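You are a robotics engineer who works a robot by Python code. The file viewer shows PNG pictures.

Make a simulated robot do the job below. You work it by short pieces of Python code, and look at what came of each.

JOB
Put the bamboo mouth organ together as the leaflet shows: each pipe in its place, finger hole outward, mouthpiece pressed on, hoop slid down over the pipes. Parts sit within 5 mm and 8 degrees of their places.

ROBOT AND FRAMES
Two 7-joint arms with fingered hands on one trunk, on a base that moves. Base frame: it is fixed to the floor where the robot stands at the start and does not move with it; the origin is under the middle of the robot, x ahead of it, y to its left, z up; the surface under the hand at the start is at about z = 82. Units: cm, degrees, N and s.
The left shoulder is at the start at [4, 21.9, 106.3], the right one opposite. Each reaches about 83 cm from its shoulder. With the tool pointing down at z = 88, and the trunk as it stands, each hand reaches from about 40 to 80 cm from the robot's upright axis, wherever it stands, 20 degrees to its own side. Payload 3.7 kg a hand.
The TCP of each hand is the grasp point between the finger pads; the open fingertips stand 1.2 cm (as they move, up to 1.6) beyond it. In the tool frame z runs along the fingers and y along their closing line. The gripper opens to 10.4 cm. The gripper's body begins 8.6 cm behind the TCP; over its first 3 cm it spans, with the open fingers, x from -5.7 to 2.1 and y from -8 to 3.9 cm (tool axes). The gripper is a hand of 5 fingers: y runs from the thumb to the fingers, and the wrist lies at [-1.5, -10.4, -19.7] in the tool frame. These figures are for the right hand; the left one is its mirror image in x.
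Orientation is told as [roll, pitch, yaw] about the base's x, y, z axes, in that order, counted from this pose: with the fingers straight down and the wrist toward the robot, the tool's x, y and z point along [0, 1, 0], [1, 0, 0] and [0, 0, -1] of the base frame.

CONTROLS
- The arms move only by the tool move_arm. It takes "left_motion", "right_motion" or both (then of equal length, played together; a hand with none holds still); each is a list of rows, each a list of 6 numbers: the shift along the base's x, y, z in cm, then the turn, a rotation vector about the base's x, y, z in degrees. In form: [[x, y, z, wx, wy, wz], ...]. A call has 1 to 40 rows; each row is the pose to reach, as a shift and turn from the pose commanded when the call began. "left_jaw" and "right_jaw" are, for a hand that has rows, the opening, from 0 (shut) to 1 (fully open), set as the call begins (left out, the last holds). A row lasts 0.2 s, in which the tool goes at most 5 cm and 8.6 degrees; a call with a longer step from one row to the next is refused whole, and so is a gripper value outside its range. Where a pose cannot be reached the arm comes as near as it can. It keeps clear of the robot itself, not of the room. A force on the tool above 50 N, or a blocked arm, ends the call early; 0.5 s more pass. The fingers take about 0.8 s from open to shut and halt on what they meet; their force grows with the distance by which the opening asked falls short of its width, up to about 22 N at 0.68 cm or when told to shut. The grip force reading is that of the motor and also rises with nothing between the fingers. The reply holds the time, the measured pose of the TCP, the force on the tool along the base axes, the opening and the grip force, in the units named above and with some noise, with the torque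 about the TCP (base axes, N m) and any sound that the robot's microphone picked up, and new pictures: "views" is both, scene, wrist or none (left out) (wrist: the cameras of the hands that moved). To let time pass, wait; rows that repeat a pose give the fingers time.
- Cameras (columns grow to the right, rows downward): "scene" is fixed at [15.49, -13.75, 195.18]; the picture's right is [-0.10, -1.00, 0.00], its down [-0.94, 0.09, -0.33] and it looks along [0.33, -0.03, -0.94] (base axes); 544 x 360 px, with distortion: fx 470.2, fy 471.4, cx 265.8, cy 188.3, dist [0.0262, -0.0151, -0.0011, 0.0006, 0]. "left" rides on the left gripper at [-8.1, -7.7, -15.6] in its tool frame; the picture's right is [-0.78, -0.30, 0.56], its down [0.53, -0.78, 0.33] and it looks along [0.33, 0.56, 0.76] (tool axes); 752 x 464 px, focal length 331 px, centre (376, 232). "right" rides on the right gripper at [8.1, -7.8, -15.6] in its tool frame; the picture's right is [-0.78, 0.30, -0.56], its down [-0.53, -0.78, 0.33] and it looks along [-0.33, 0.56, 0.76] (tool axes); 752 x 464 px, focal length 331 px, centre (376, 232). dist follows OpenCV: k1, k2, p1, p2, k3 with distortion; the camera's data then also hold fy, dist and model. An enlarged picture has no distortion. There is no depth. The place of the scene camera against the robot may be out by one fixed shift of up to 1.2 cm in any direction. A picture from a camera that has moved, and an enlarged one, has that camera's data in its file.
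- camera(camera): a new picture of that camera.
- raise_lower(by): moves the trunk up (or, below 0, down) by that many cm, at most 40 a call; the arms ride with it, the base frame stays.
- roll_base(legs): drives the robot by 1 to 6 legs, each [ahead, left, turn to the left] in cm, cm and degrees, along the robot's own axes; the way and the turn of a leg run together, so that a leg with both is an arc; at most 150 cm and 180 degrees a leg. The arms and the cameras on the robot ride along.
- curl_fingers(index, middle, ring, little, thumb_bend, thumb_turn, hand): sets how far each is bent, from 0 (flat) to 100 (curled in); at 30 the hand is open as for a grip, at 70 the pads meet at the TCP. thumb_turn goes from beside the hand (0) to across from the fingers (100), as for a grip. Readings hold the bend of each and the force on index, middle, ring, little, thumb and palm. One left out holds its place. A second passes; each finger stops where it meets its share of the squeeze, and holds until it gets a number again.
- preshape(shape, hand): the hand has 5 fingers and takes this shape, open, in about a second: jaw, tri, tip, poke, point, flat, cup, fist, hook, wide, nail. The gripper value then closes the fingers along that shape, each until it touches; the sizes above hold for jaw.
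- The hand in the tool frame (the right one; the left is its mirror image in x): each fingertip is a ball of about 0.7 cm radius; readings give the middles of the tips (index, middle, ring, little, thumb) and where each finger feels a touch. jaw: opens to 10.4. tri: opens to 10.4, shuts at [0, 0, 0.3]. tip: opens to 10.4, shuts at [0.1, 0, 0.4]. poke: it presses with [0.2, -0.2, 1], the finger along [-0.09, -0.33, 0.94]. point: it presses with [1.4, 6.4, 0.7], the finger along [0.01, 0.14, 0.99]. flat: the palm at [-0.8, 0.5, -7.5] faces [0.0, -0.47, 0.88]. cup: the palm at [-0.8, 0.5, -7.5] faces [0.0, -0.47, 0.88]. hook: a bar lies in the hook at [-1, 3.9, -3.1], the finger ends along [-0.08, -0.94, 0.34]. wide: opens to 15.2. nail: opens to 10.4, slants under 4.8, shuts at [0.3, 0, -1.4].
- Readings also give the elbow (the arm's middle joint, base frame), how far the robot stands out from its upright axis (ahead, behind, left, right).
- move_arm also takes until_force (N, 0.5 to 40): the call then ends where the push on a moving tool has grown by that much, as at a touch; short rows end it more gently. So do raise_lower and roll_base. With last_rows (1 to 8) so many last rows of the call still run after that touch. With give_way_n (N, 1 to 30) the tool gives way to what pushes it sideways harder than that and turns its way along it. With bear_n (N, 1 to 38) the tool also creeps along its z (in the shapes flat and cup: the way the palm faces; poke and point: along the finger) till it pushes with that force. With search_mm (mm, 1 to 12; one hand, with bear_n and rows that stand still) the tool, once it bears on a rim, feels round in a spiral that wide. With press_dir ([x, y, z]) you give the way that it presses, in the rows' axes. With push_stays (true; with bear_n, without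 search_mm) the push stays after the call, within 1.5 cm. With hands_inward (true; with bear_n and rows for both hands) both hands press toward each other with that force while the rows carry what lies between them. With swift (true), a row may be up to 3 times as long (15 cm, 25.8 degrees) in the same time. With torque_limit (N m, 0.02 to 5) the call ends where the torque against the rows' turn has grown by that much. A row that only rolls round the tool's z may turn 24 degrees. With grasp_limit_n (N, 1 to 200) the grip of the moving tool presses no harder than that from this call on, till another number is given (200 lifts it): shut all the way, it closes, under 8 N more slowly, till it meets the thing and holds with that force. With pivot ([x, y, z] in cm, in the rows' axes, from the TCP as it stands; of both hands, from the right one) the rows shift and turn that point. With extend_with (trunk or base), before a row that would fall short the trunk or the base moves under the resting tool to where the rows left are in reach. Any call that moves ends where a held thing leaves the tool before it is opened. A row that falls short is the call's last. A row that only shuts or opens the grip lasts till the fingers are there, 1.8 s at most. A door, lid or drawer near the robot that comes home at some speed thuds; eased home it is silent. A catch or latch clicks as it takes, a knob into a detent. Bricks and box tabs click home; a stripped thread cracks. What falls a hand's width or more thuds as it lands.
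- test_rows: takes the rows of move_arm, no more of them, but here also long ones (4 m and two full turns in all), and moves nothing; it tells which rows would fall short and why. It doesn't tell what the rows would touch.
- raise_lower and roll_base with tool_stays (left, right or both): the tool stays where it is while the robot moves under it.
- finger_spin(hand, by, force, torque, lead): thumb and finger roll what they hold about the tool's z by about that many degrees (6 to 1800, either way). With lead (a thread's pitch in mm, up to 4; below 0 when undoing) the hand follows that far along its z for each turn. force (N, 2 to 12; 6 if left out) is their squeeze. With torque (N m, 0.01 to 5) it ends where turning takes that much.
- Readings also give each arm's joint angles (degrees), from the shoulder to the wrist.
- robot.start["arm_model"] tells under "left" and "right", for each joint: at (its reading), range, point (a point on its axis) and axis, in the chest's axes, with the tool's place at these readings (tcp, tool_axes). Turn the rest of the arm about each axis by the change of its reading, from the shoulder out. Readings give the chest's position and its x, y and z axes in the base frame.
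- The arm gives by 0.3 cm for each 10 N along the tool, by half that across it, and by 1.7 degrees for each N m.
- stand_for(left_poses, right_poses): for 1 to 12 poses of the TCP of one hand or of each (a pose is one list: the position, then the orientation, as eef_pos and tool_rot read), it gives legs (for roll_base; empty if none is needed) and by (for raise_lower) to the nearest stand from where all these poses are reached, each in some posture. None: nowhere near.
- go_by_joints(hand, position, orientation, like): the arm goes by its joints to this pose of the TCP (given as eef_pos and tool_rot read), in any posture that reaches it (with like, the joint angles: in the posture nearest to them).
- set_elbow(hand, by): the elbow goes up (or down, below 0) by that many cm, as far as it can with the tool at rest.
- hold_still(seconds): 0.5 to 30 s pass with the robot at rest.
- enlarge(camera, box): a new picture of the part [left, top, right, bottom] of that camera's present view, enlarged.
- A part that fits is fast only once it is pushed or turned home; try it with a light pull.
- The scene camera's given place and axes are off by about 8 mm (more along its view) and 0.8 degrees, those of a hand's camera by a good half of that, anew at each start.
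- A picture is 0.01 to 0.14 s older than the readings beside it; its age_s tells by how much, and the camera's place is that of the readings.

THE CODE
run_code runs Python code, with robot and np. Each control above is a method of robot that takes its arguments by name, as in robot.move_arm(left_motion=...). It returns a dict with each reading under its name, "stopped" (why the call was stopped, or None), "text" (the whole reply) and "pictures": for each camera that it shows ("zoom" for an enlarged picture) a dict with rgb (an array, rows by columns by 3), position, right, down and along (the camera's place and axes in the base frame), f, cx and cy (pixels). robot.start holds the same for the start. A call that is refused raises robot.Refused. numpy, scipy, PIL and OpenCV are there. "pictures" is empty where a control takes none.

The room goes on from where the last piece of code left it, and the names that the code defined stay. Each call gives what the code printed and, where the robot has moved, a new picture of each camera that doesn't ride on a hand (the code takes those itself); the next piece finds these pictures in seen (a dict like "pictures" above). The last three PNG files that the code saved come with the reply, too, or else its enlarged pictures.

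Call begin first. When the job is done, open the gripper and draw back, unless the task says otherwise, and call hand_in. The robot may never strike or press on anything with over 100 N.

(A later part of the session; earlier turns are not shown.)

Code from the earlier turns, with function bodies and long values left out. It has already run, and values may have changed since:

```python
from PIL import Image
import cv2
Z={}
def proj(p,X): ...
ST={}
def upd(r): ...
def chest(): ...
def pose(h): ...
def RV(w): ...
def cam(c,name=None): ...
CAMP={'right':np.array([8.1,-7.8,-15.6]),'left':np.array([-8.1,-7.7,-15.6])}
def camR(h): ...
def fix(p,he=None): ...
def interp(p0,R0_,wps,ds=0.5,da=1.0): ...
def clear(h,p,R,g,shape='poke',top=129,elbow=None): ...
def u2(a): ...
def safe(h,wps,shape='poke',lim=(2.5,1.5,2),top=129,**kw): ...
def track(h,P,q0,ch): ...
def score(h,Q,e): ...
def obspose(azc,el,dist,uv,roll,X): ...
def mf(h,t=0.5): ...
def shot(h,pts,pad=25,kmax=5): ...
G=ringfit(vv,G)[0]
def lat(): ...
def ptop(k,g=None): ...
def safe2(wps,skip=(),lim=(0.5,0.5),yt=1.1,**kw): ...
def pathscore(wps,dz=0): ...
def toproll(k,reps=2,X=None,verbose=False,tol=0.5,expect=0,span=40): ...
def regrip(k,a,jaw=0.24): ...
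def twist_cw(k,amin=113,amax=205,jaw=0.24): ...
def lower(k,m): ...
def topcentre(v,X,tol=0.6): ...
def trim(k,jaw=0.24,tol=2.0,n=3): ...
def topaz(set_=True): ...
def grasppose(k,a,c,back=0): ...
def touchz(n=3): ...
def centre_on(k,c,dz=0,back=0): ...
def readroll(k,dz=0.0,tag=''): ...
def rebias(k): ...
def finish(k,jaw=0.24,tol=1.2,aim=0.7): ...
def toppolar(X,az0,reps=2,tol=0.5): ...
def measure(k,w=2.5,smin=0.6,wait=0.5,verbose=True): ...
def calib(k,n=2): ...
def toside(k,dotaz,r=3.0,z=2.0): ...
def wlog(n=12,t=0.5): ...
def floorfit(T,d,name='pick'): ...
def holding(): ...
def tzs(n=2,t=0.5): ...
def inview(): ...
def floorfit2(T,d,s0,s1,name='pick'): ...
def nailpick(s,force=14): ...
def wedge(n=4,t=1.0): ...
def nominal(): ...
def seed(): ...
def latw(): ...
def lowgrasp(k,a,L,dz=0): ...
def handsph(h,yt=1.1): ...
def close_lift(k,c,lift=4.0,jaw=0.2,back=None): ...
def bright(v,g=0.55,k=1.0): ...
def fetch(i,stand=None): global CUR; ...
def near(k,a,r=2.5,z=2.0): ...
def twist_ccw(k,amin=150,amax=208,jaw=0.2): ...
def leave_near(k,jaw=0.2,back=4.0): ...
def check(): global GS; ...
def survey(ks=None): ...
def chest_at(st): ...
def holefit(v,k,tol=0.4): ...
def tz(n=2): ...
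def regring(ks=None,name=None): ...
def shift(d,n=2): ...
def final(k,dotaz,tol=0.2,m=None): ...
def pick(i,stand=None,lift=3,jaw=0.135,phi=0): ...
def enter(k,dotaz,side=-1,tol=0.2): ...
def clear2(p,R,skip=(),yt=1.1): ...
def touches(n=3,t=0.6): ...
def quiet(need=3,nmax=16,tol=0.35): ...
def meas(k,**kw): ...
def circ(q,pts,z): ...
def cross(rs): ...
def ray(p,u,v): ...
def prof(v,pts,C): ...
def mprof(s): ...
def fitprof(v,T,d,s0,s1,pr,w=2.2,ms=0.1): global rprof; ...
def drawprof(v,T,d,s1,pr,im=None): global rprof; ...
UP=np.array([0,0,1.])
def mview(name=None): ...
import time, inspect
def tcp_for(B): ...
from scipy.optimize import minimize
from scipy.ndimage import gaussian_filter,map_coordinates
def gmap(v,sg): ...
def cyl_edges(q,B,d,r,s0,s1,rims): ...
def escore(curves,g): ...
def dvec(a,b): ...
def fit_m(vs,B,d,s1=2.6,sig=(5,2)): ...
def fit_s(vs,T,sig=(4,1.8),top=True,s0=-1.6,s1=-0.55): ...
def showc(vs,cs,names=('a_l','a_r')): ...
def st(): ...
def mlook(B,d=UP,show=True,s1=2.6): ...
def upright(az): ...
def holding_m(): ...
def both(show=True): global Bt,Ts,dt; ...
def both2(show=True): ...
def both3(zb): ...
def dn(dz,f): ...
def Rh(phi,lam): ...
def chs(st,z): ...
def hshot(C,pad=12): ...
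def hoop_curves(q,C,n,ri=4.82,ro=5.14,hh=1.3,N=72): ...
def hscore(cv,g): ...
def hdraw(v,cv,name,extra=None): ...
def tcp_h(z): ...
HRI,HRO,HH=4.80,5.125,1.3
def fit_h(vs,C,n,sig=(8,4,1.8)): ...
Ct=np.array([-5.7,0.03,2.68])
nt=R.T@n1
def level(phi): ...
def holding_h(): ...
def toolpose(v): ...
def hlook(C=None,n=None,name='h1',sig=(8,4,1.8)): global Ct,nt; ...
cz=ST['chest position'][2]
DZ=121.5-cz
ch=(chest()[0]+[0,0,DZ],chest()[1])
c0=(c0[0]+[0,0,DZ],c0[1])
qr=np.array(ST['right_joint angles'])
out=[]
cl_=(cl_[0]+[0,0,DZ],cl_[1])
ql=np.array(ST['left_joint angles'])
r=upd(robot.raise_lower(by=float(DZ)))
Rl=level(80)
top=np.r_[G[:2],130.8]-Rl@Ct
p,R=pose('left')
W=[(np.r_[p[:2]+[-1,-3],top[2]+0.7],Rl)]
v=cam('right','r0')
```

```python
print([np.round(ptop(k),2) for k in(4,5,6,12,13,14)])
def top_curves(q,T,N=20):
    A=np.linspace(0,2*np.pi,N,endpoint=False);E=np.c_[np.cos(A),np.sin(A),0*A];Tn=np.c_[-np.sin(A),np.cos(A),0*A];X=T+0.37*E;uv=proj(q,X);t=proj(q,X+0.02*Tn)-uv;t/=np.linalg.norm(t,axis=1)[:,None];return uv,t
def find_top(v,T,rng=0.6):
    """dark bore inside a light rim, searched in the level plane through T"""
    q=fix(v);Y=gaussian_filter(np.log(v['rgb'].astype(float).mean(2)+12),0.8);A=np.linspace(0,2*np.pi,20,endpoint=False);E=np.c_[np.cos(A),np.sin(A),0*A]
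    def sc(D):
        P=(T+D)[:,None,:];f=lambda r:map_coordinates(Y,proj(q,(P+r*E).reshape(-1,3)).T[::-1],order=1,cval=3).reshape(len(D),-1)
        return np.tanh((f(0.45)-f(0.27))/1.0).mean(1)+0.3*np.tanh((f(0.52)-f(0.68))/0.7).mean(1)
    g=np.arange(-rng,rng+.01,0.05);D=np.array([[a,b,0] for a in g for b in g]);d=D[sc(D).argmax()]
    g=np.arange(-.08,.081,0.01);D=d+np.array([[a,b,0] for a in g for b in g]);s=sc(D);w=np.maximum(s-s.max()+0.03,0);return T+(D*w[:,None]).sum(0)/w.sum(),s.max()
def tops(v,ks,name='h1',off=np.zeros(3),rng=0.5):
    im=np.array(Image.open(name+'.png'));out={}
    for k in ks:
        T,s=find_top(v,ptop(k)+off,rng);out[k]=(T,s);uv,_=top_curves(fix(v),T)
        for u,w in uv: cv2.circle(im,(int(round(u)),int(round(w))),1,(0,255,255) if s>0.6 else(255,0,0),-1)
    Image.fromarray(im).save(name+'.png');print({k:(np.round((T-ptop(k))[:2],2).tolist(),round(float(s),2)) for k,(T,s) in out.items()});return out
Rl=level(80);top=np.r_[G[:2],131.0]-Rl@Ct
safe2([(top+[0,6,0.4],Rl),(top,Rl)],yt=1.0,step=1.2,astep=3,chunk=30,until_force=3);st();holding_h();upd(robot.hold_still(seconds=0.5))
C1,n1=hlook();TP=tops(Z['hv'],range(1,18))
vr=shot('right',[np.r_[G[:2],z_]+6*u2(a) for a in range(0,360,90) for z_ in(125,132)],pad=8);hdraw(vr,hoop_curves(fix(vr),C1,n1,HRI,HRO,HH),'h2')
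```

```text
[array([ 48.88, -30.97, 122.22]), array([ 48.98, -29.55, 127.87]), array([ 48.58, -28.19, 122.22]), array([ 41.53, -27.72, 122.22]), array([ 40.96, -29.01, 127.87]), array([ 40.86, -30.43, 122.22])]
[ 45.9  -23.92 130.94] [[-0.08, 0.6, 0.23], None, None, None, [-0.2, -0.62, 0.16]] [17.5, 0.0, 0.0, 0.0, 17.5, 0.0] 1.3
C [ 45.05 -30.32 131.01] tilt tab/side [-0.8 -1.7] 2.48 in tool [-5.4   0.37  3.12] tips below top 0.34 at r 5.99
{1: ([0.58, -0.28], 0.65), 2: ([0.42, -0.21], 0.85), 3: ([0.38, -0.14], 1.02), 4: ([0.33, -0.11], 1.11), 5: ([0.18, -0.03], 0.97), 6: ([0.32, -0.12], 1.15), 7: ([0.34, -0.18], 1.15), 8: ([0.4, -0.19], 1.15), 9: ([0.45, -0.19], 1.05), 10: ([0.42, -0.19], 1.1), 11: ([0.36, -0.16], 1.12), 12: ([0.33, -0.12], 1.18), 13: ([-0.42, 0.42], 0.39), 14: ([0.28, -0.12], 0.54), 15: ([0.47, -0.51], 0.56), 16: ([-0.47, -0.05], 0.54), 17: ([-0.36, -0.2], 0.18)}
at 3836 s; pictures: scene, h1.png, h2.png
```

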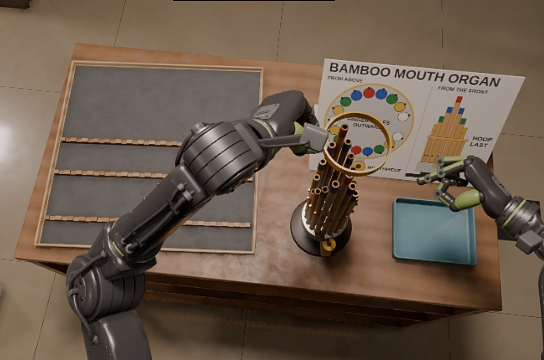

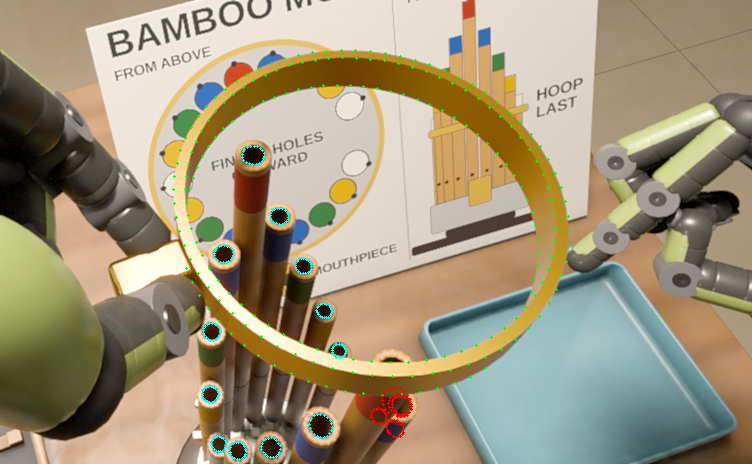

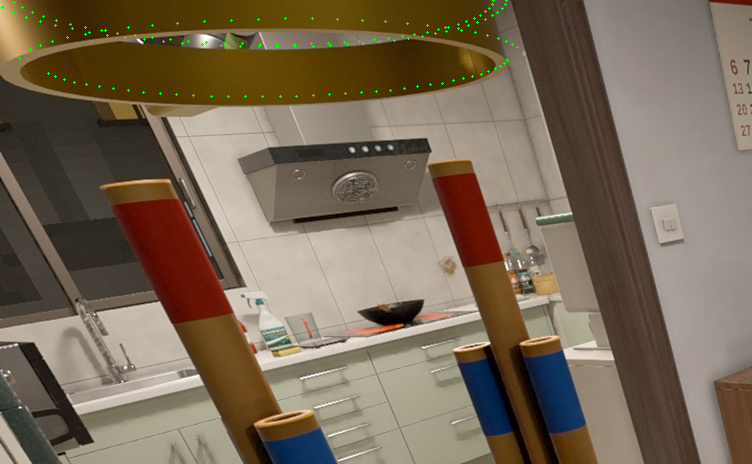

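```python
def hoop_curves(q,C,n,ri=4.82,ro=5.14,hh=1.3,N=72):
    a=np.cross(n,[0,1.,0]);a/=np.linalg.norm(a);b=np.cross(n,a);A=np.linspace(0,2*np.pi,N,endpoint=False);E=np.cos(A)[:,None]*a+np.sin(A)[:,None]*b;T=np.cross(n,E);o=q['position'];out=[]
    z0,z1=(0,-hh) if (o-C)@n>-hh/2 else(-hh,0)
    for r,dz,kind in((ri,z0,0),(ro,z0,0),(ri,z1,-1),(ro,z1,1)):
        X=C+r*E+dz*n;w=o-X;w/=np.linalg.norm(w,axis=1)[:,None];vis=np.ones(N,bool) if kind==0 else kind*(w*E).sum(1)>0.12
        uv=proj(q,X);t=proj(q,X+0.05*T)-uv;t/=np.linalg.norm(t,axis=1)[:,None];out.append((uv,t,vis))
    return out
def rlook(C,n,name='h2',dzs=(-4,1.5)):
    vr=shot('right',[np.r_[G[:2],C[2]+z_]+6.0*u2(a) for a in range(0,360,45) for z_ in dzs],pad=6);Z['rv']=vr
    Image.fromarray(bright(vr,0.7,1.25)).save(name+'.png');return vr
def hmove(C1,n1,target,lev=True,**kw):
    """bring the hoop's top centre to target (left-camera frame) and level it"""
    p,R=pose('left');w=np.cross(n1,UP);w=np.degrees(w) if lev else 0*w
    d=target-C1;d=d-(RV(w)@(R@Ct)-R@Ct);n=max(2,int(np.ceil(np.linalg.norm(d)/0.5)))
    r=upd(robot.move_arm(left_motion=[[float(x) for x in np.r_[d,w]*min(1,(j+1)/n)] for j in range(n+1)],**kw))
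    if r['stopped']: print('STOP',r['stopped'])
    return r
OFF=np.array([0.26,-0.08,0])
hmove(C1,n1,np.r_[G[:2],129.65]+OFF,until_force=1.5);upd(robot.hold_still(seconds=0.5));st()
C1,n1=hlook();TP=tops(Z['hv'],[3,4,5,6,7,11,12,13,14],off=OFF,rng=0.35);print('hoop-G',C1[:2]-G[:2]);vr=rlook(C1,n1)
```

```text
[ 45.84 -23.66 129.3 ] [[-0.08, 0.69, 0.22], None, None, None, [-0.07, -0.49, 0.24]] [18.5, 0.0, 0.0, 0.1, 18.4, 0.0] 1.31
C [ 45.29 -30.11 129.28] tilt tab/side [-1.9 -3.2] 2.05 in tool [-5.44  0.55  3.37] tips below top 0.38 at r 6.21
{3: ([0.24, 0.04], 1.01), 4: ([0.18, 0.07], 1.09), 5: ([0.01, 0.17], 0.71), 6: ([0.16, 0.06], 1.19), 7: ([0.2, 0.05], 0.64), 11: ([0.31, -0.08], 0.56), 12: ([0.22, 0.04], 1.19), 13: ([0.16, 0.16], 1.01), 14: ([0.26, 0.0], 0.41)}
hoop-G [ 0.37 -0.12]
at 3838 s; pictures: scene, h1.png, h2.png
```

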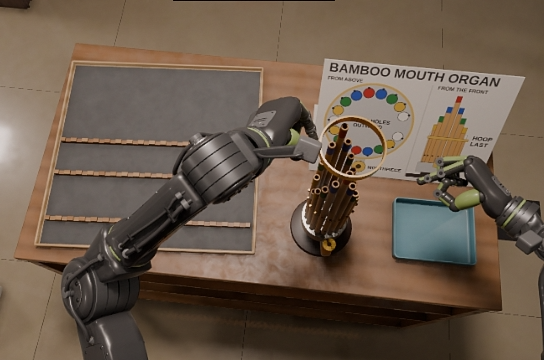

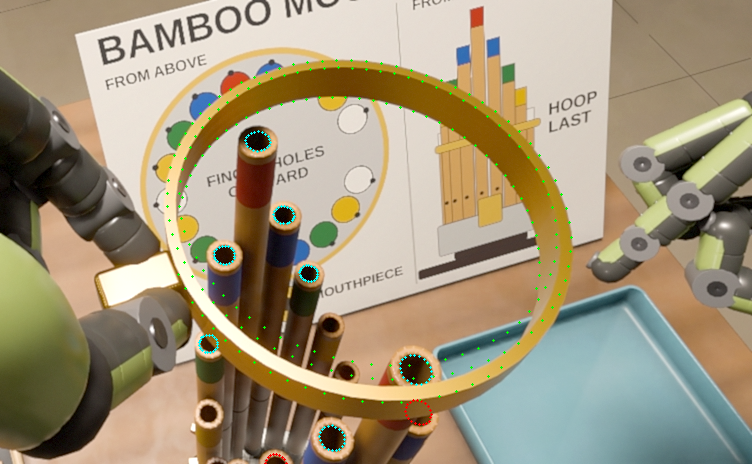

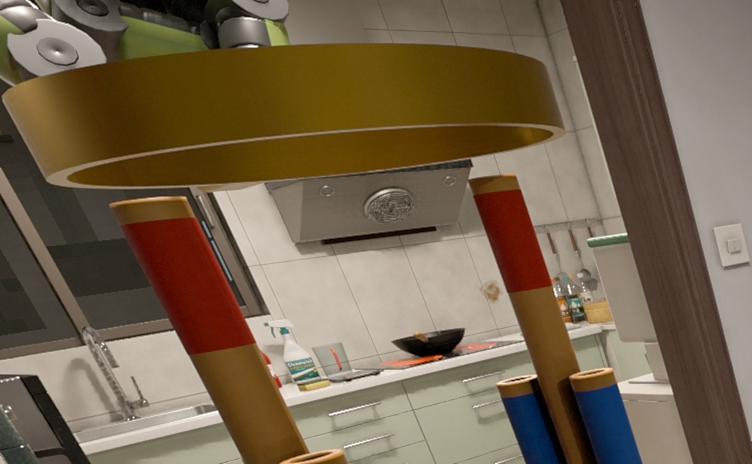

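```python
PT=np.array([-0.02,0,0.23])
def hoop_from(Rt,pt,yaw,droop,roll):
    lam=np.radians(29+droop);n=np.array([-np.sin(lam),0,-np.cos(lam)]);e=np.array([-np.cos(lam),0,np.sin(lam)]);M=RV(n*yaw)@RV(e*roll)
    return pt+Rt@(PT+M@(6.0*e+0.32*n)),Rt@(M@n)
def hfit(v,pt,Rt):
    q=fix(v);g=gmap(v,4);cand=[]
    for yaw in np.arange(-8,8.1,1.5):
        for dr in np.arange(-4,8.1,1.5):
            for ro in(-3,0,3):
                C,n=hoop_from(Rt,pt,yaw,dr,ro);cand.append((hscore(hoop_curves(q,C,n,HRI,HRO,HH,36),g),C,n,(yaw,dr,ro)))
    cand.sort(key=lambda c:-c[0]);o=[fit_h([v],c[1],c[2],(3,1.8)) for c in cand[:3]];return max(o,key=lambda a:a[2])
def hlook(name='h1',v=None):
    global Ct,nt
    p,R=pose('left');C=p+R@Ct
    if v is None: v=shot('left',[C+6.2*u2(a) for a in range(0,360,45)],pad=14)
    o,M=toolpose(v['full']);Rt=M@camR('left').T;pt=o-Rt@CAMP['left']
    C_,n_,s_=hfit(v,pt,Rt);hdraw(v,hoop_curves(fix(v),C_,n_,HRI,HRO,HH),name);Ct=Rt.T@(C_-pt);nt=Rt.T@n_
    ph=np.degrees(np.arctan2(Rt[1,0],Rt[0,0]));t=np.degrees([n_@u2(ph),n_@u2(ph+90)]);tp=np.mean(np.array(ST['left_fingertips'])[[0,4]],0)
    print('C',C_,'C-G',C_[:2]-G[:2],'tilt tab/side',np.round(t,1),s_,'in tool',Ct,'tips below top %.2f at r %.2f'%((Ct-tp)@nt,np.linalg.norm(np.cross(Ct-tp,nt))));Z['hv']=v;return C_,n_
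t0=time.time();C1,n1=hlook(v=Z['hv']);print(time.time()-t0)
C1,n1=hlook();TP=tops(Z['hv'],[3,4,5,6,12,13],off=OFF,rng=0.35);vr=rlook(C1,n1)
hdraw(vr,hoop_curves(fix(vr),C1-np.r_[np.mean([TP[k][0]-ptop(k) for k in(5,13)],0)[:2],0],n1,HRI,HRO,HH),'h2',np.vstack([top_curves(fix(vr),ptop(k))[0] for k in(5,13)]))
```

```text
C [ 44.98 -29.83 129.42] C-G [0.06 0.16] tilt tab/side [-0.3 -0.3] 2.45 in tool [-5.34  0.21  3.12] tips below top 0.31 at r 5.97
3.100667715072632
C [ 44.99 -29.84 129.42] C-G [0.07 0.15] tilt tab/side [-0.4 -0.3] 2.45 in tool [-5.34  0.21  3.12] tips below top 0.31 at r 5.98
{3: ([0.25, 0.04], 1.02), 4: ([0.18, 0.08], 1.09), 5: ([0.02, 0.16], 0.71), 6: ([0.16, 0.06], 1.19), 12: ([0.22, 0.04], 1.19), 13: ([0.16, 0.16], 1.01)}
at 3838 s; pictures: h1.png, h2.png
```

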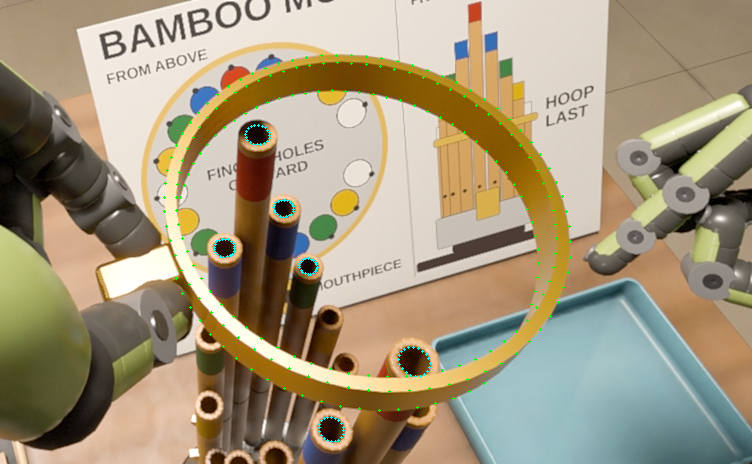

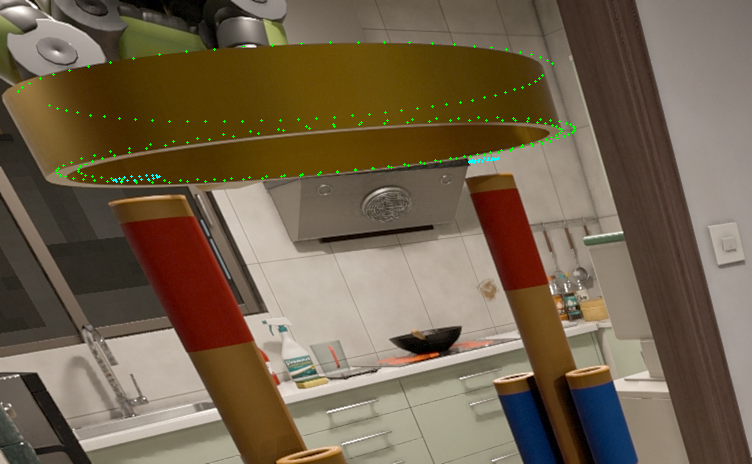

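```python
def align_right(vr,C,n):
    q=fix(vr);x=np.zeros(3);M=np.array([q['right'],q['down'],q['along']]).T
    for sg in(9,4,1.8):
        g=gmap(vr,sg);f=lambda x:-hscore(hoop_curves(q,C+M@x,n,HRI,HRO,HH),g)
        o=minimize(f,x,method='Nelder-Mead',options=dict(initial_simplex=np.vstack([x,x+np.diag([.15,.15,.1])*sg/5]),xatol=2e-3,fatol=5e-4));x=o.x
    q2=dict(q);q2['position']=q['position']-M@x;return q2,M@x,-o.fun
def pipe_edges(q,T,L=1.6):
    o=q['position'];cv=cyl_edges(q,T,UP,0.59,-L,-0.1,[(0,0.58,-60,60)] if o[2]<T[2] else[(0,0.58,120,240)]);return cv
def joint(vl,vr,C,n,ks,off0):
    q2,dr,s=align_right(vr,C,n);ql=fix(vl);TP={k:find_top(vl,ptop(k)+off0,0.35) for k in ks};good=[k for k in ks if TP[k][1]>0.65]
    uv={k:proj(ql,TP[k][0]) for k in good};x=np.array(off0,float)
    for sg in(6,2):
        g=gmap(vr,sg)
        def f(x):
            e=sum(np.sum((proj(ql,ptop(k)+x)-uv[k])**2) for k in good)/max(1,len(good))
            return 0.15*e-sum(escore(pipe_edges(q2,ptop(k)+x),g) for k in ks)
        o=minimize(f,x,method='Nelder-Mead',options=dict(initial_simplex=np.vstack([x,x+np.diag([.1,.1,-.25])*sg/5]),xatol=2e-3,fatol=5e-4));x=o.x
    hdraw(vr,hoop_curves(q2,C,n,HRI,HRO,HH),'h2',np.vstack([np.vstack(pipe_edges(q2,ptop(k)+x)) for k in ks]))
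    print('right corr',dr,round(s,2),'good',good,'pipes off',x,'res px',[np.round(proj(ql,ptop(k)+x)-uv[k],1).tolist() for k in good],'ERR',C[:2]-G[:2]-x[:2],'gap',round(C[2]-HH-(ptop(ks[0])[2]+x[2]),2));return x
POFF=joint(Z['hv'],vr,C1,n1,[5,13],np.array([0.22,0.02,-0.35]))
```

```text
right corr [-0.28  0.05 -0.03] 1.85 good [5, 13] pipes off [ 0.26 -0.03 -0.43] res px [[0.2, 0.1], [-0.2, -0.4]] ERR [-0.19  0.18] gap 0.67
at 3838 s; pictures: h2.png
```

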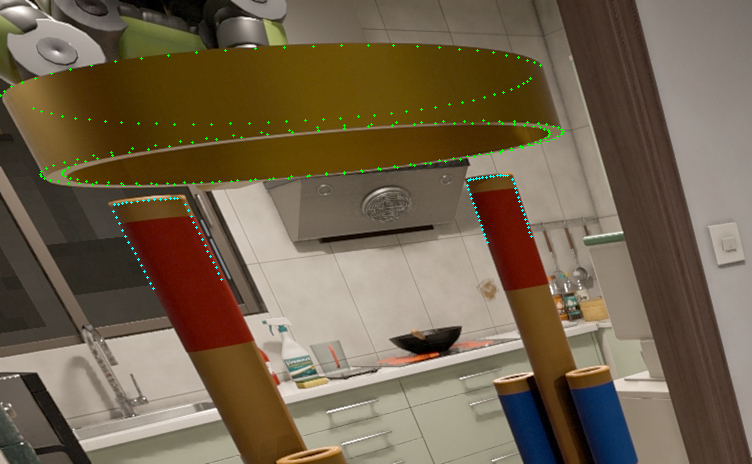

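```python
shift([0.17,-0.16,-0.42],n=4);st()
C1,n1=hlook();vr=rlook(C1,n1);POFF=joint(Z['hv'],vr,C1,n1,[5,13],POFF)
```

```text
[ 46.08 -23.83 129.05] [[-0.12, 0.58, 0.13], None, None, None, [-0.1, -0.54, 0.29]] [17.9, 0.1, 0.1, 0.1, 17.8, 0.0] 1.26
C [ 45.03 -30.01 129.13] C-G [ 0.11 -0.02] tilt tab/side [-0.8  1.2] 2.43 in tool [-5.3   0.1   3.16] tips below top 0.32 at r 5.94
right corr [-0.42 -0.16 -0.16] 1.77 good [5, 13] pipes off [ 0.27 -0.08 -0.3 ] res px [[-0.2, 0.5], [-0.0, 0.1]] ERR [-0.15  0.06] gap 0.26
at 3839 s; pictures: scene, h1.png, h2.png
```

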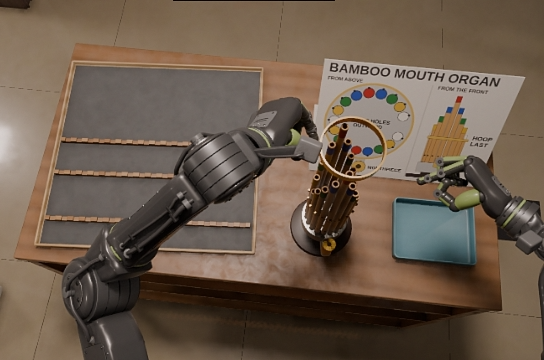

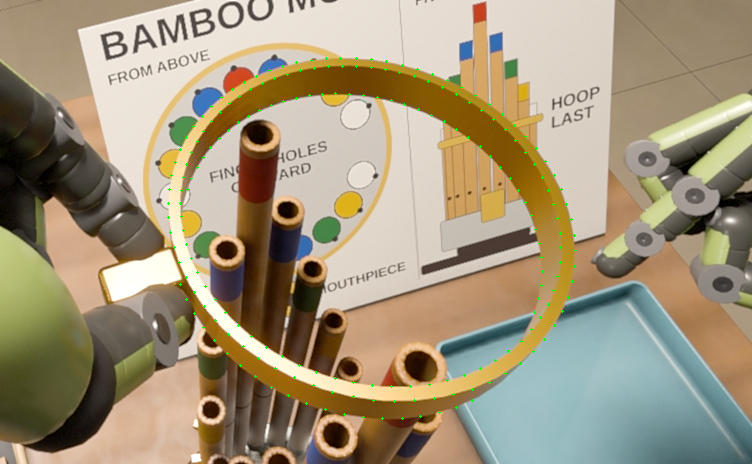

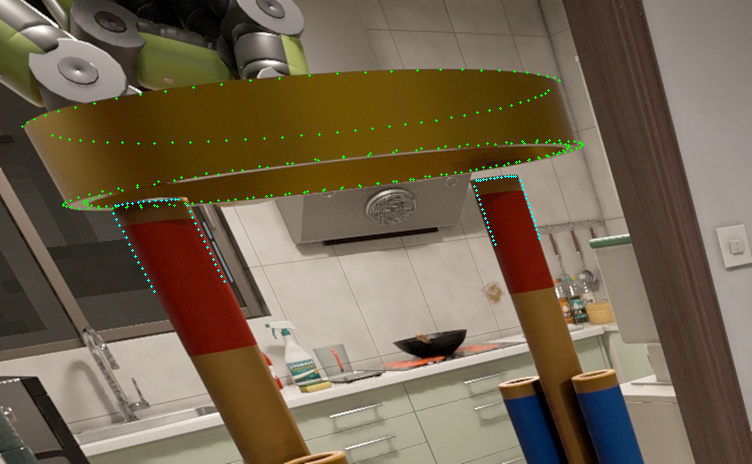

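```python
def hdown(d,dz,f=1.2,step=0.15):
    n=int(np.ceil(dz/step));rows=[[float(d[0]),float(d[1]),0,0,0,0]]+[[float(d[0]),float(d[1]),-dz*(j+1)/n,0,0,0] for j in range(n)];z0=pose('left')[0][2]
    r=upd(robot.move_arm(left_motion=rows[:40],until_force=f));print('down %.2f of %.2f'%(z0-pose('left')[0][2],dz),r['stopped'],[l for l in r['text'].split('\n') if 'heard' in l]);print('F',mf('left',0.5),ST['left_finger forces']);return r
hdown([0.06,-0.02],1.2)
C1,n1=hlook();vr=rlook(C1,n1)
```

```text
down 1.38 of 1.20 None []
F [ 0.2  -0.2  -0.65] [17.8, 0.0, 0.1, 0.1, 17.7, 0.0]
C [ 45.08 -29.98 127.74] C-G [0.16 0.01] tilt tab/side [-1.   1.4] 2.41 in tool [-5.29  0.09  3.17] tips below top 0.33 at r 5.93
at 3841 s; pictures: scene, h1.png, h2.png
```

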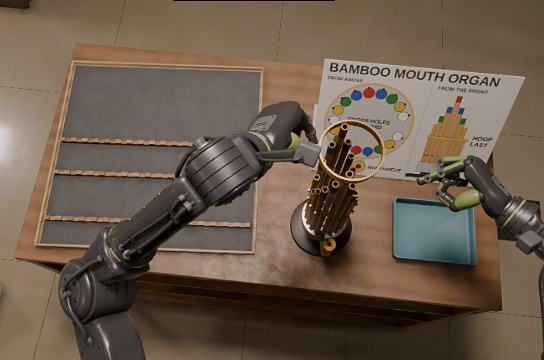

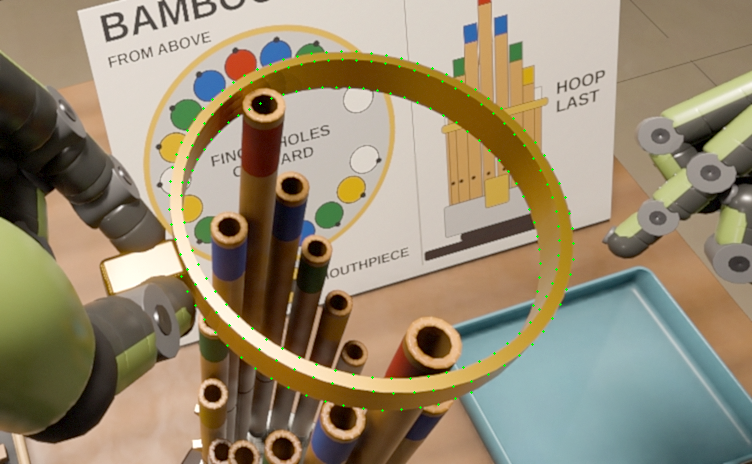

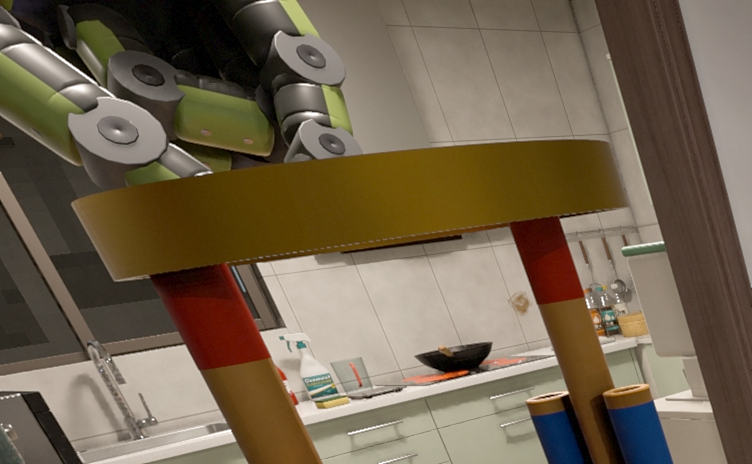

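```python
hdown([0.04,-0.03],4.1,f=1.5,step=0.3)
C1,n1=hlook();vr=rlook(C1,n1)
def pnp(v,ks,off0,name='h1',wz=0.5):
    from scipy.optimize import least_squares
    ql=fix(v);TP={k:find_top(v,ptop(k)+off0,0.3) for k in ks};good=[k for k in ks if TP[k][1]>0.85];uv=np.array([proj(ql,TP[k][0]) for k in good]);P=np.array([ptop(k) for k in good])
    o=least_squares(lambda x:np.r_[(proj(ql,P+x)-uv).ravel(),(x[2]-off0[2])*wz*10],off0,loss='soft_l1');im=np.array(Image.open(name+'.png'))
    for k in ks:
        for u,w in top_curves(ql,ptop(k)+o.x)[0]: cv2.circle(im,(int(round(u)),int(round(w))),1,(0,255,255) if k in good else(255,0,0),-1)
    Image.fromarray(im).save(name+'.png');print('pnp',good,o.x,'res',np.round(o.fun[:-1].reshape(-1,2),1).tolist());return o.x
POFF=pnp(Z['hv'],[3,4,5,6,7,11,12,13,14,15],np.array([0.24,-0.06,-0.35]));print('ERR',C1[:2]-G[:2]-POFF[:2],'gap',C1[2]-HH-ptop(4)[2]-POFF[2])
```

```text
down 4.05 of 4.10 None []
F [ 0.13 -0.25 -0.46] [17.7, 0.0, 0.1, 0.0, 17.8, 0.0]
C [ 45.19 -30.1  123.6 ] C-G [ 0.27 -0.11] tilt tab/side [-1.   1.4] 2.31 in tool [-5.27  0.08  3.22] tips below top 0.27 at r 5.95
pnp [3, 4, 5, 6, 7, 11, 12, 13] [ 0.38 -0.21 -0.42] res [[-0.1, 1.9], [0.7, 1.3], [1.6, -5.2], [0.7, 0.1], [-0.5, 1.3], [-0.5, -0.9], [-1.3, 1.8], [-0.1, -7.1]]
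ERR [-0.11  0.1 ] gap 0.4939528671032127
at 3845 s; pictures: scene, h2.png, h1.png
```

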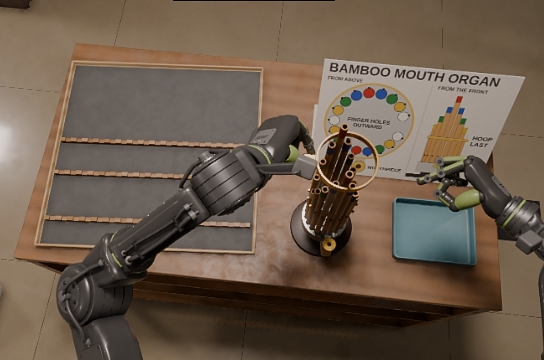

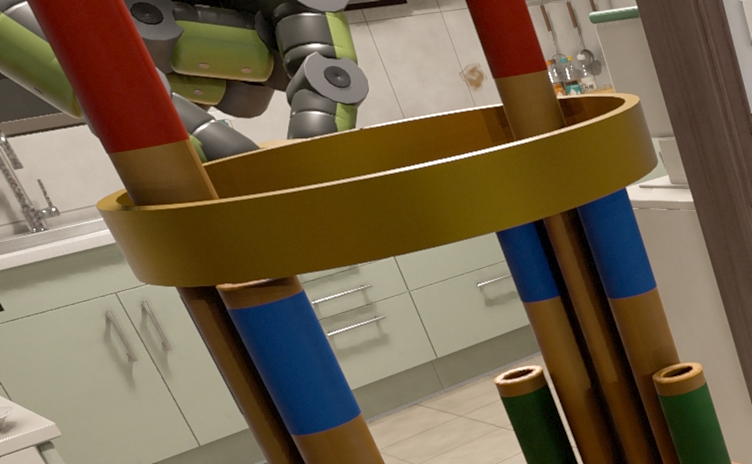

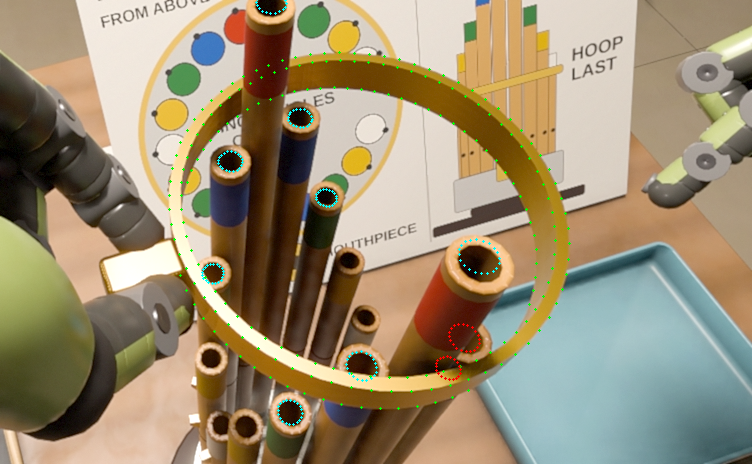

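```python
r=hdown([0.08,-0.08],1.3);C1,n1=hlook()
if not r['stopped'] and np.degrees(np.arccos(n1[2]))<3.5:
    hdown([0,0],C1[2]-HH-(ptop(3)[2]+POFF[2])-0.45,f=1.5,step=0.3)
    C1,n1=hlook();POFF=pnp(Z['hv'],[1,2,3,4,6,7,8,9,10,11,12],POFF);print('ERR',C1[:2]-G[:2]-POFF[:2],'gap',C1[2]-HH-ptop(3)[2]-POFF[2])
vr=rlook(C1,n1)
```

```text
down 1.25 of 1.30 None []
F [ 0.15 -0.18 -0.47] [17.7, 0.1, 0.0, 0.1, 17.7, 0.0]
C [ 45.18 -30.04 122.45] C-G [ 0.26 -0.05] tilt tab/side [-1.1  1.6] 2.31 in tool [-5.27  0.08  3.23] tips below top 0.28 at r 5.95
down 3.88 of 3.95 None []
F [-0.09  0.07 -0.58] [17.7, 0.0, 0.0, 0.1, 17.7, 0.1]
C [ 45.19 -30.08 118.3 ] C-G [ 0.27 -0.09] tilt tab/side [-1.4  1.5] 1.93 in tool [-5.25  0.08  3.26] tips below top 0.26 at r 5.94
pnp [3, 6, 7, 9, 10, 11, 12] [ 0.34 -0.08 -0.37] res [[0.3, 0.9], [0.7, -1.3], [0.2, 0.2], [1.2, 1.2], [0.9, -0.1], [-2.0, 2.3], [-2.0, -4.5]]
ERR [-0.07 -0.01] gap 0.19290811390434787
at 3852 s; pictures: scene, h1.png, h2.png
```

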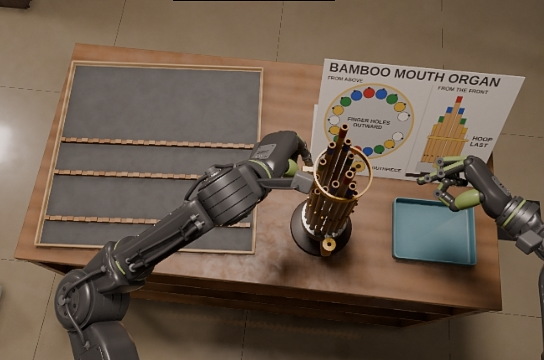

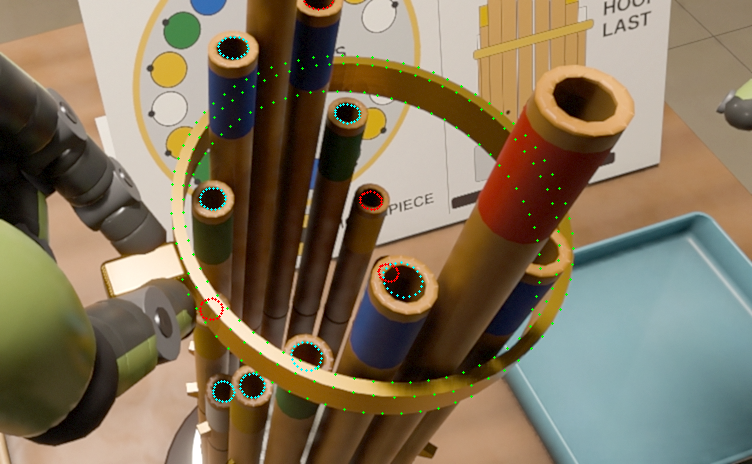

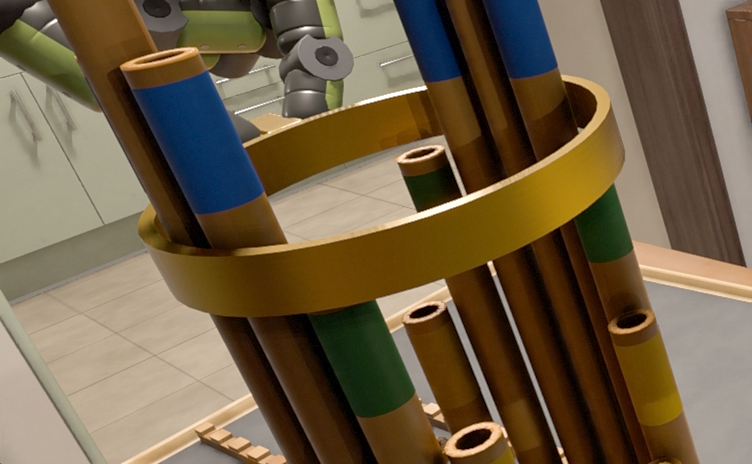

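```python
r=hdown([0.03,0.0],1.1);C1,n1=hlook()
if not r['stopped'] and np.degrees(np.arccos(n1[2]))<3.5:
    hdown([0,0],C1[2]-HH-(ptop(2)[2]+POFF[2])-0.55,f=1.5,step=0.3)
    C1,n1=hlook();POFF=pnp(Z['hv'],[1,2,3,7,8,9,10,11],POFF);print('ERR',C1[:2]-G[:2]-POFF[:2],'gap',C1[2]-HH-ptop(2)[2]-POFF[2])
vr=rlook(C1,n1)
```

```text
down 1.10 of 1.10 None []
F [-0.24  0.08 -0.42] [18.3, 0.0, 0.1, 0.1, 18.2, 0.1]
C [ 44.9  -29.92 117.17] C-G [-0.02  0.07] tilt tab/side [-2.7  4.2] 1.9 in tool [-5.18 -0.39  3.24] tips below top 0.43 at r 5.90
at 3855 s; pictures: scene, h1.png, h2.png
```

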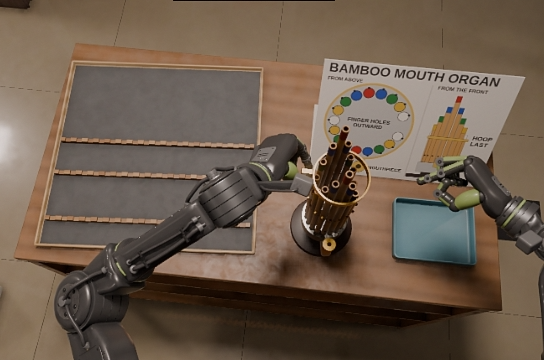

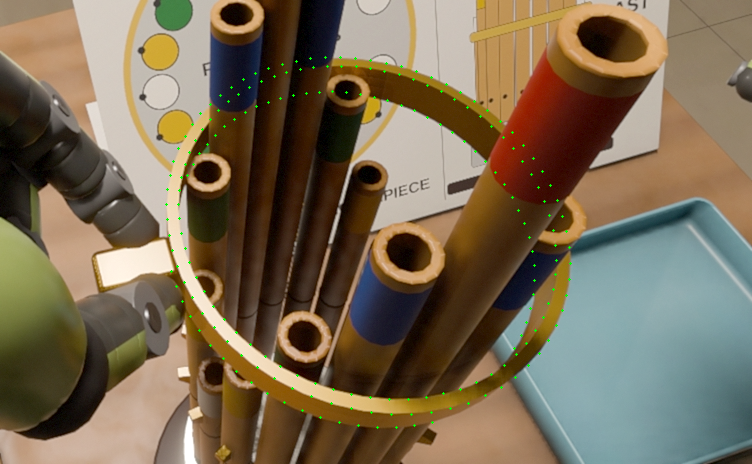

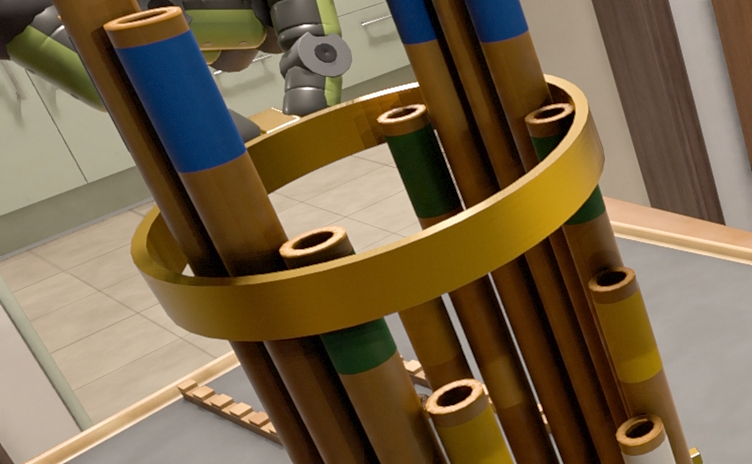

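```python
nn=(n1*0.8+0.2*UP);nn/=np.linalg.norm(nn)
hmove(C1,nn,np.r_[G[:2]+POFF[:2]-[0.06,0],C1[2]-0.3],until_force=1.5);print(mf('left'))
C1,n1=hlook();POFF=pnp(Z['hv'],[1,2,3,7,8,9,10,11],POFF);print('ERR',C1[:2]-G[:2]-POFF[:2],'gap',C1[2]-HH-ptop(2)[2]-POFF[2]);vr=rlook(C1,n1)
```

```text
[ 0.2  -0.01 -0.42]
C [ 45.14 -30.13 116.74] C-G [ 0.22 -0.14] tilt tab/side [-0.5  1.5] 1.98 in tool [-5.16 -0.34  3.37] tips below top 0.29 at r 5.96
pnp [3, 7, 11] [ 0.23 -0.01 -0.17] res [[0.4, 0.3], [0.0, 0.2], [-0.3, -0.3]]
ERR [-0.   -0.13] gap 3.038979626482664
at 3856 s; pictures: scene, h1.png, h2.png
```

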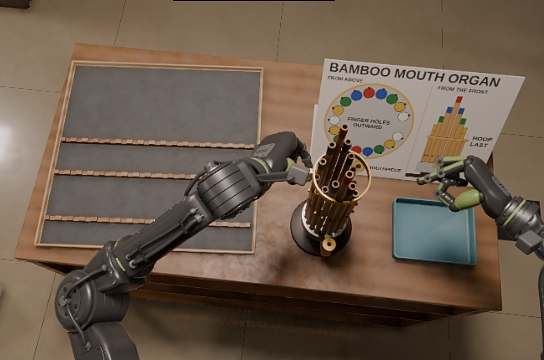

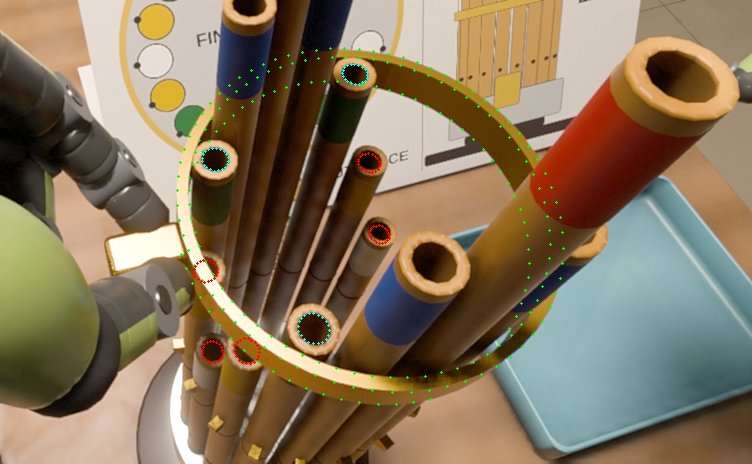

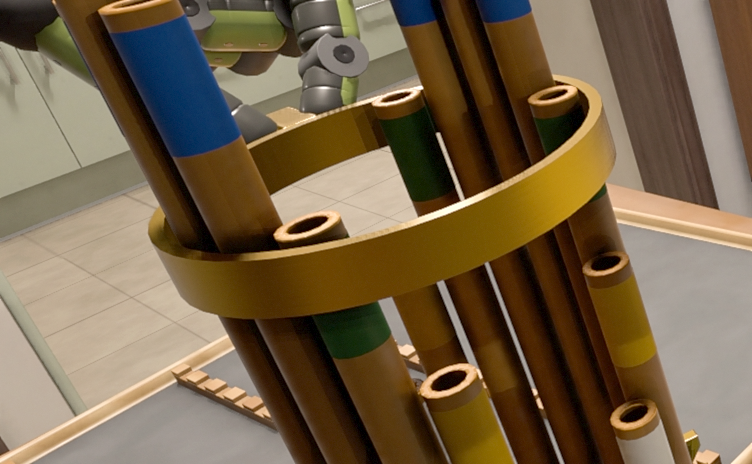

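```python
hdown([0.03,0.07],2.6,f=1.5,step=0.3)
C1,n1=hlook();POFF=pnp(Z['hv'],[2,3,7,8,10,11],np.array([0.28,-0.06,-0.27]));print('ERR',C1[:2]-G[:2]-POFF[:2],'gap',C1[2]-HH-ptop(2)[2]-POFF[2]);vr=rlook(C1,n1)
```

```text
down 2.69 of 2.60 None []
F [-0.18 -0.07 -0.91] [17.9, 0.0, 0.1, 0.0, 17.9, 0.0]
C [ 45.33 -30.18 114.2 ] C-G [ 0.41 -0.19] tilt tab/side [-1.3 -0.2] 1.81 in tool [-5.22 -0.15  3.29] tips below top 0.44 at r 5.92
pnp [3, 7, 8, 11] [ 0.28 -0.11 -0.23] res [[0.7, 0.0], [0.3, -0.3], [0.2, 2.0], [-1.2, -0.5]]
ERR [ 0.13 -0.08] gap 0.5631472731811302
at 3859 s; pictures: scene, h1.png, h2.png
```

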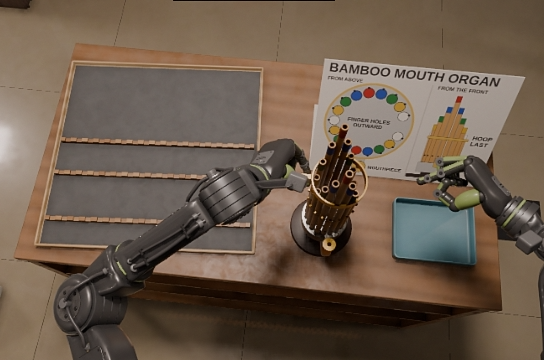

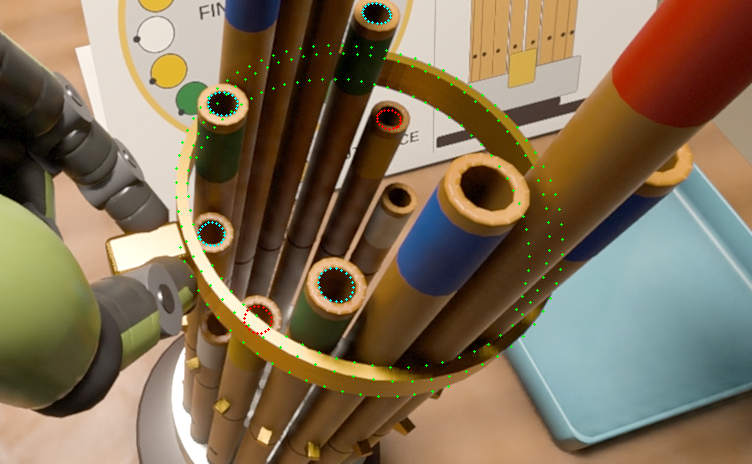

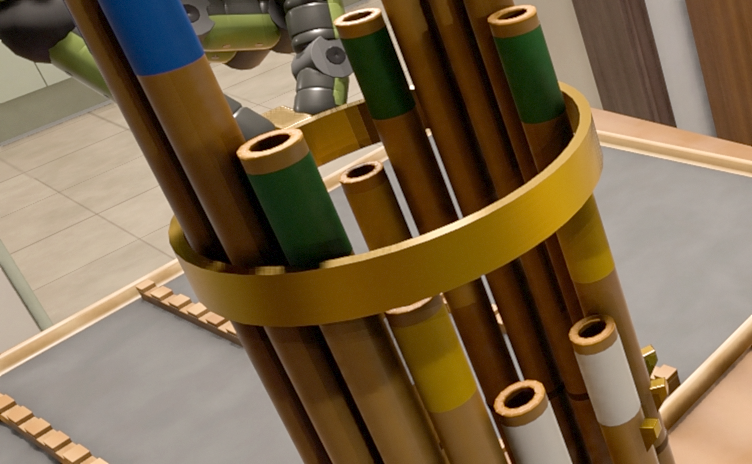

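```python
r=hdown([-0.1,0.08],1.4);C1,n1=hlook();POFF=pnp(Z['hv'],[2,7,8,10,11],POFF);print('ERR',C1[:2]-G[:2]-POFF[:2],'gap',C1[2]-HH-ptop(1)[2]-POFF[2]);vr=rlook(C1,n1)
```

```text
down 1.35 of 1.40 None []
F [-0.07  0.   -0.24] [17.9, 0.0, 0.0, 0.1, 18.0, 0.0]
C [ 45.21 -30.09 112.83] C-G [ 0.29 -0.1 ] tilt tab/side [-0.6 -0.5] 1.71 in tool [-5.19 -0.13  3.36] tips below top 0.30 at r 5.94
pnp [2, 7, 8, 10, 11] [ 0.21 -0.07 -0.1 ] res [[-1.1, 2.4], [0.5, -1.8], [-0.0, 1.1], [0.2, 1.1], [-0.0, -2.7]]
ERR [ 0.08 -0.03] gap 3.1041474878863053
at 3862 s; pictures: scene, h1.png, h2.png
```

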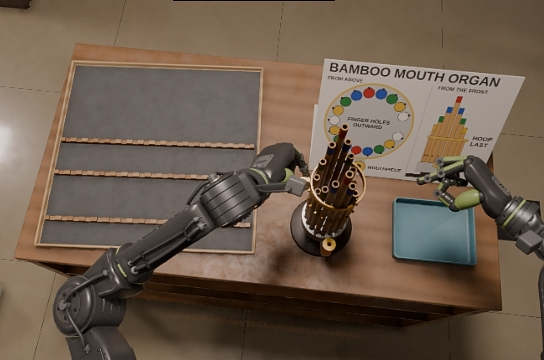

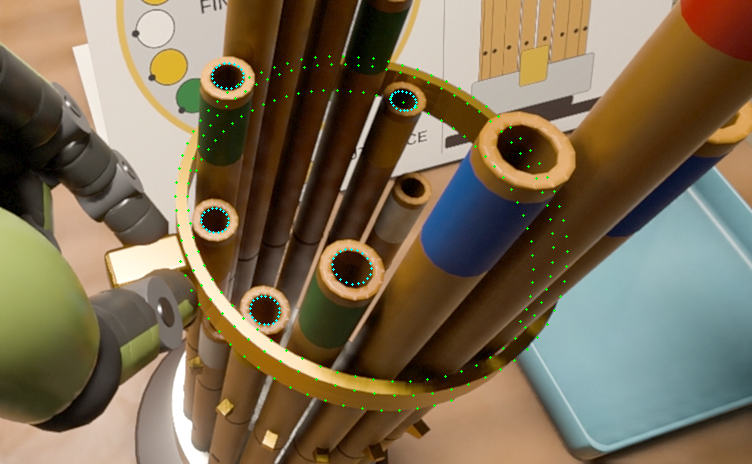

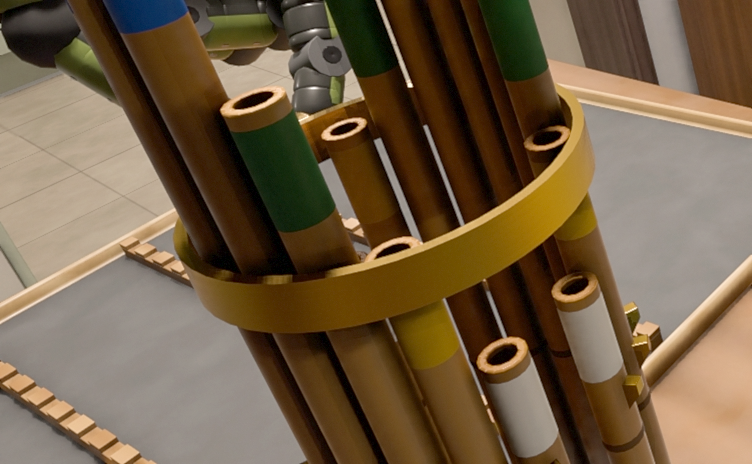

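```python
hdown([-0.04,0.02],2.6,f=1.5,step=0.3)
C1,n1=hlook();POFF=pnp(Z['hv'],[1,2,7,8,9,10,11],np.array([0.22,-0.07,-0.15]));print('ERR',C1[:2]-G[:2]-POFF[:2],'gap',C1[2]-HH-ptop(1)[2]-POFF[2]);vr=rlook(C1,n1,dzs=(-5.5,1))
```

```text
down 2.58 of 2.60 None []
F [-0.26 -0.25 -0.49] [17.9, 0.0, 0.1, 0.0, 17.9, 0.0]
C [ 45.26 -30.04 110.25] C-G [ 0.34 -0.05] tilt tab/side [-1.  0.] 1.53 in tool [-5.17 -0.12  3.39] tips below top 0.29 at r 5.94
pnp [8, 9, 10, 11] [ 0.29 -0.09 -0.08] res [[0.4, 0.6], [-0.1, 1.8], [0.4, 0.2], [-0.5, -4.8]]
ERR [0.05 0.04] gap 0.5106125175952146
at 3865 s; pictures: scene, h1.png, h2.png
```

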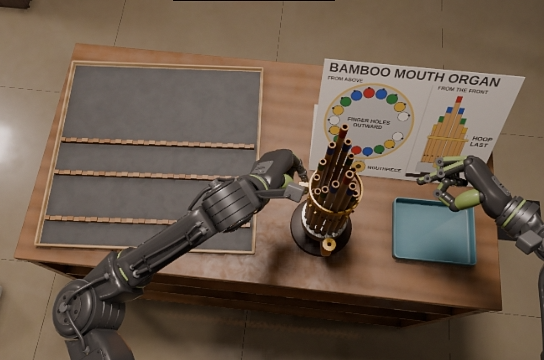

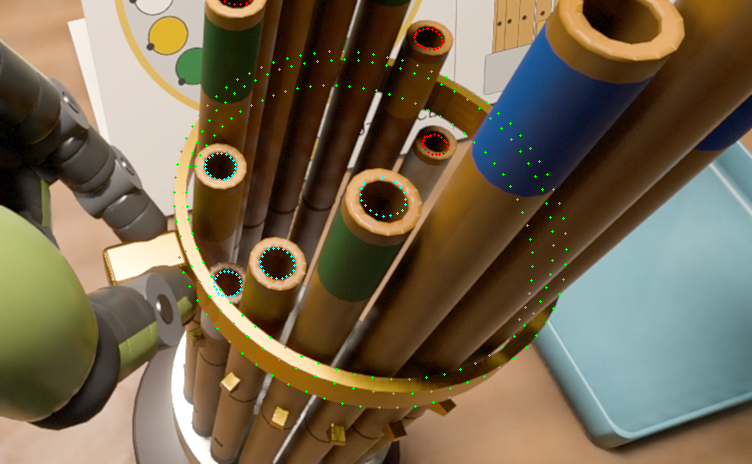

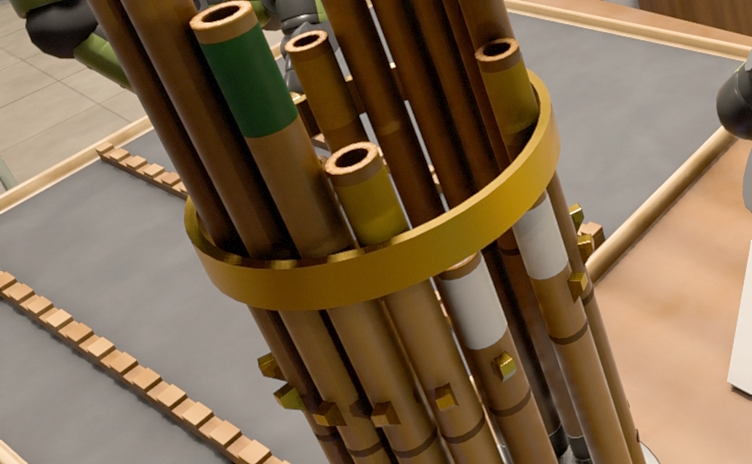

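```python
r=hdown([-0.03,-0.02],1.5);C1,n1=hlook();vr=rlook(C1,n1,dzs=(-4.5,1.5))
```

```text
down 1.66 of 1.50 None []
F [-0.22 -0.55 -0.89] [17.8, 0.0, 0.0, 0.0, 17.9, 0.0]
C [ 45.18 -30.05 108.67] C-G [ 0.26 -0.06] tilt tab/side [ 0.6 -2.4] 1.53 in tool [-5.17 -0.12  3.38] tips below top 0.13 at r 5.94
at 3868 s; pictures: scene, h1.png, h2.png
```

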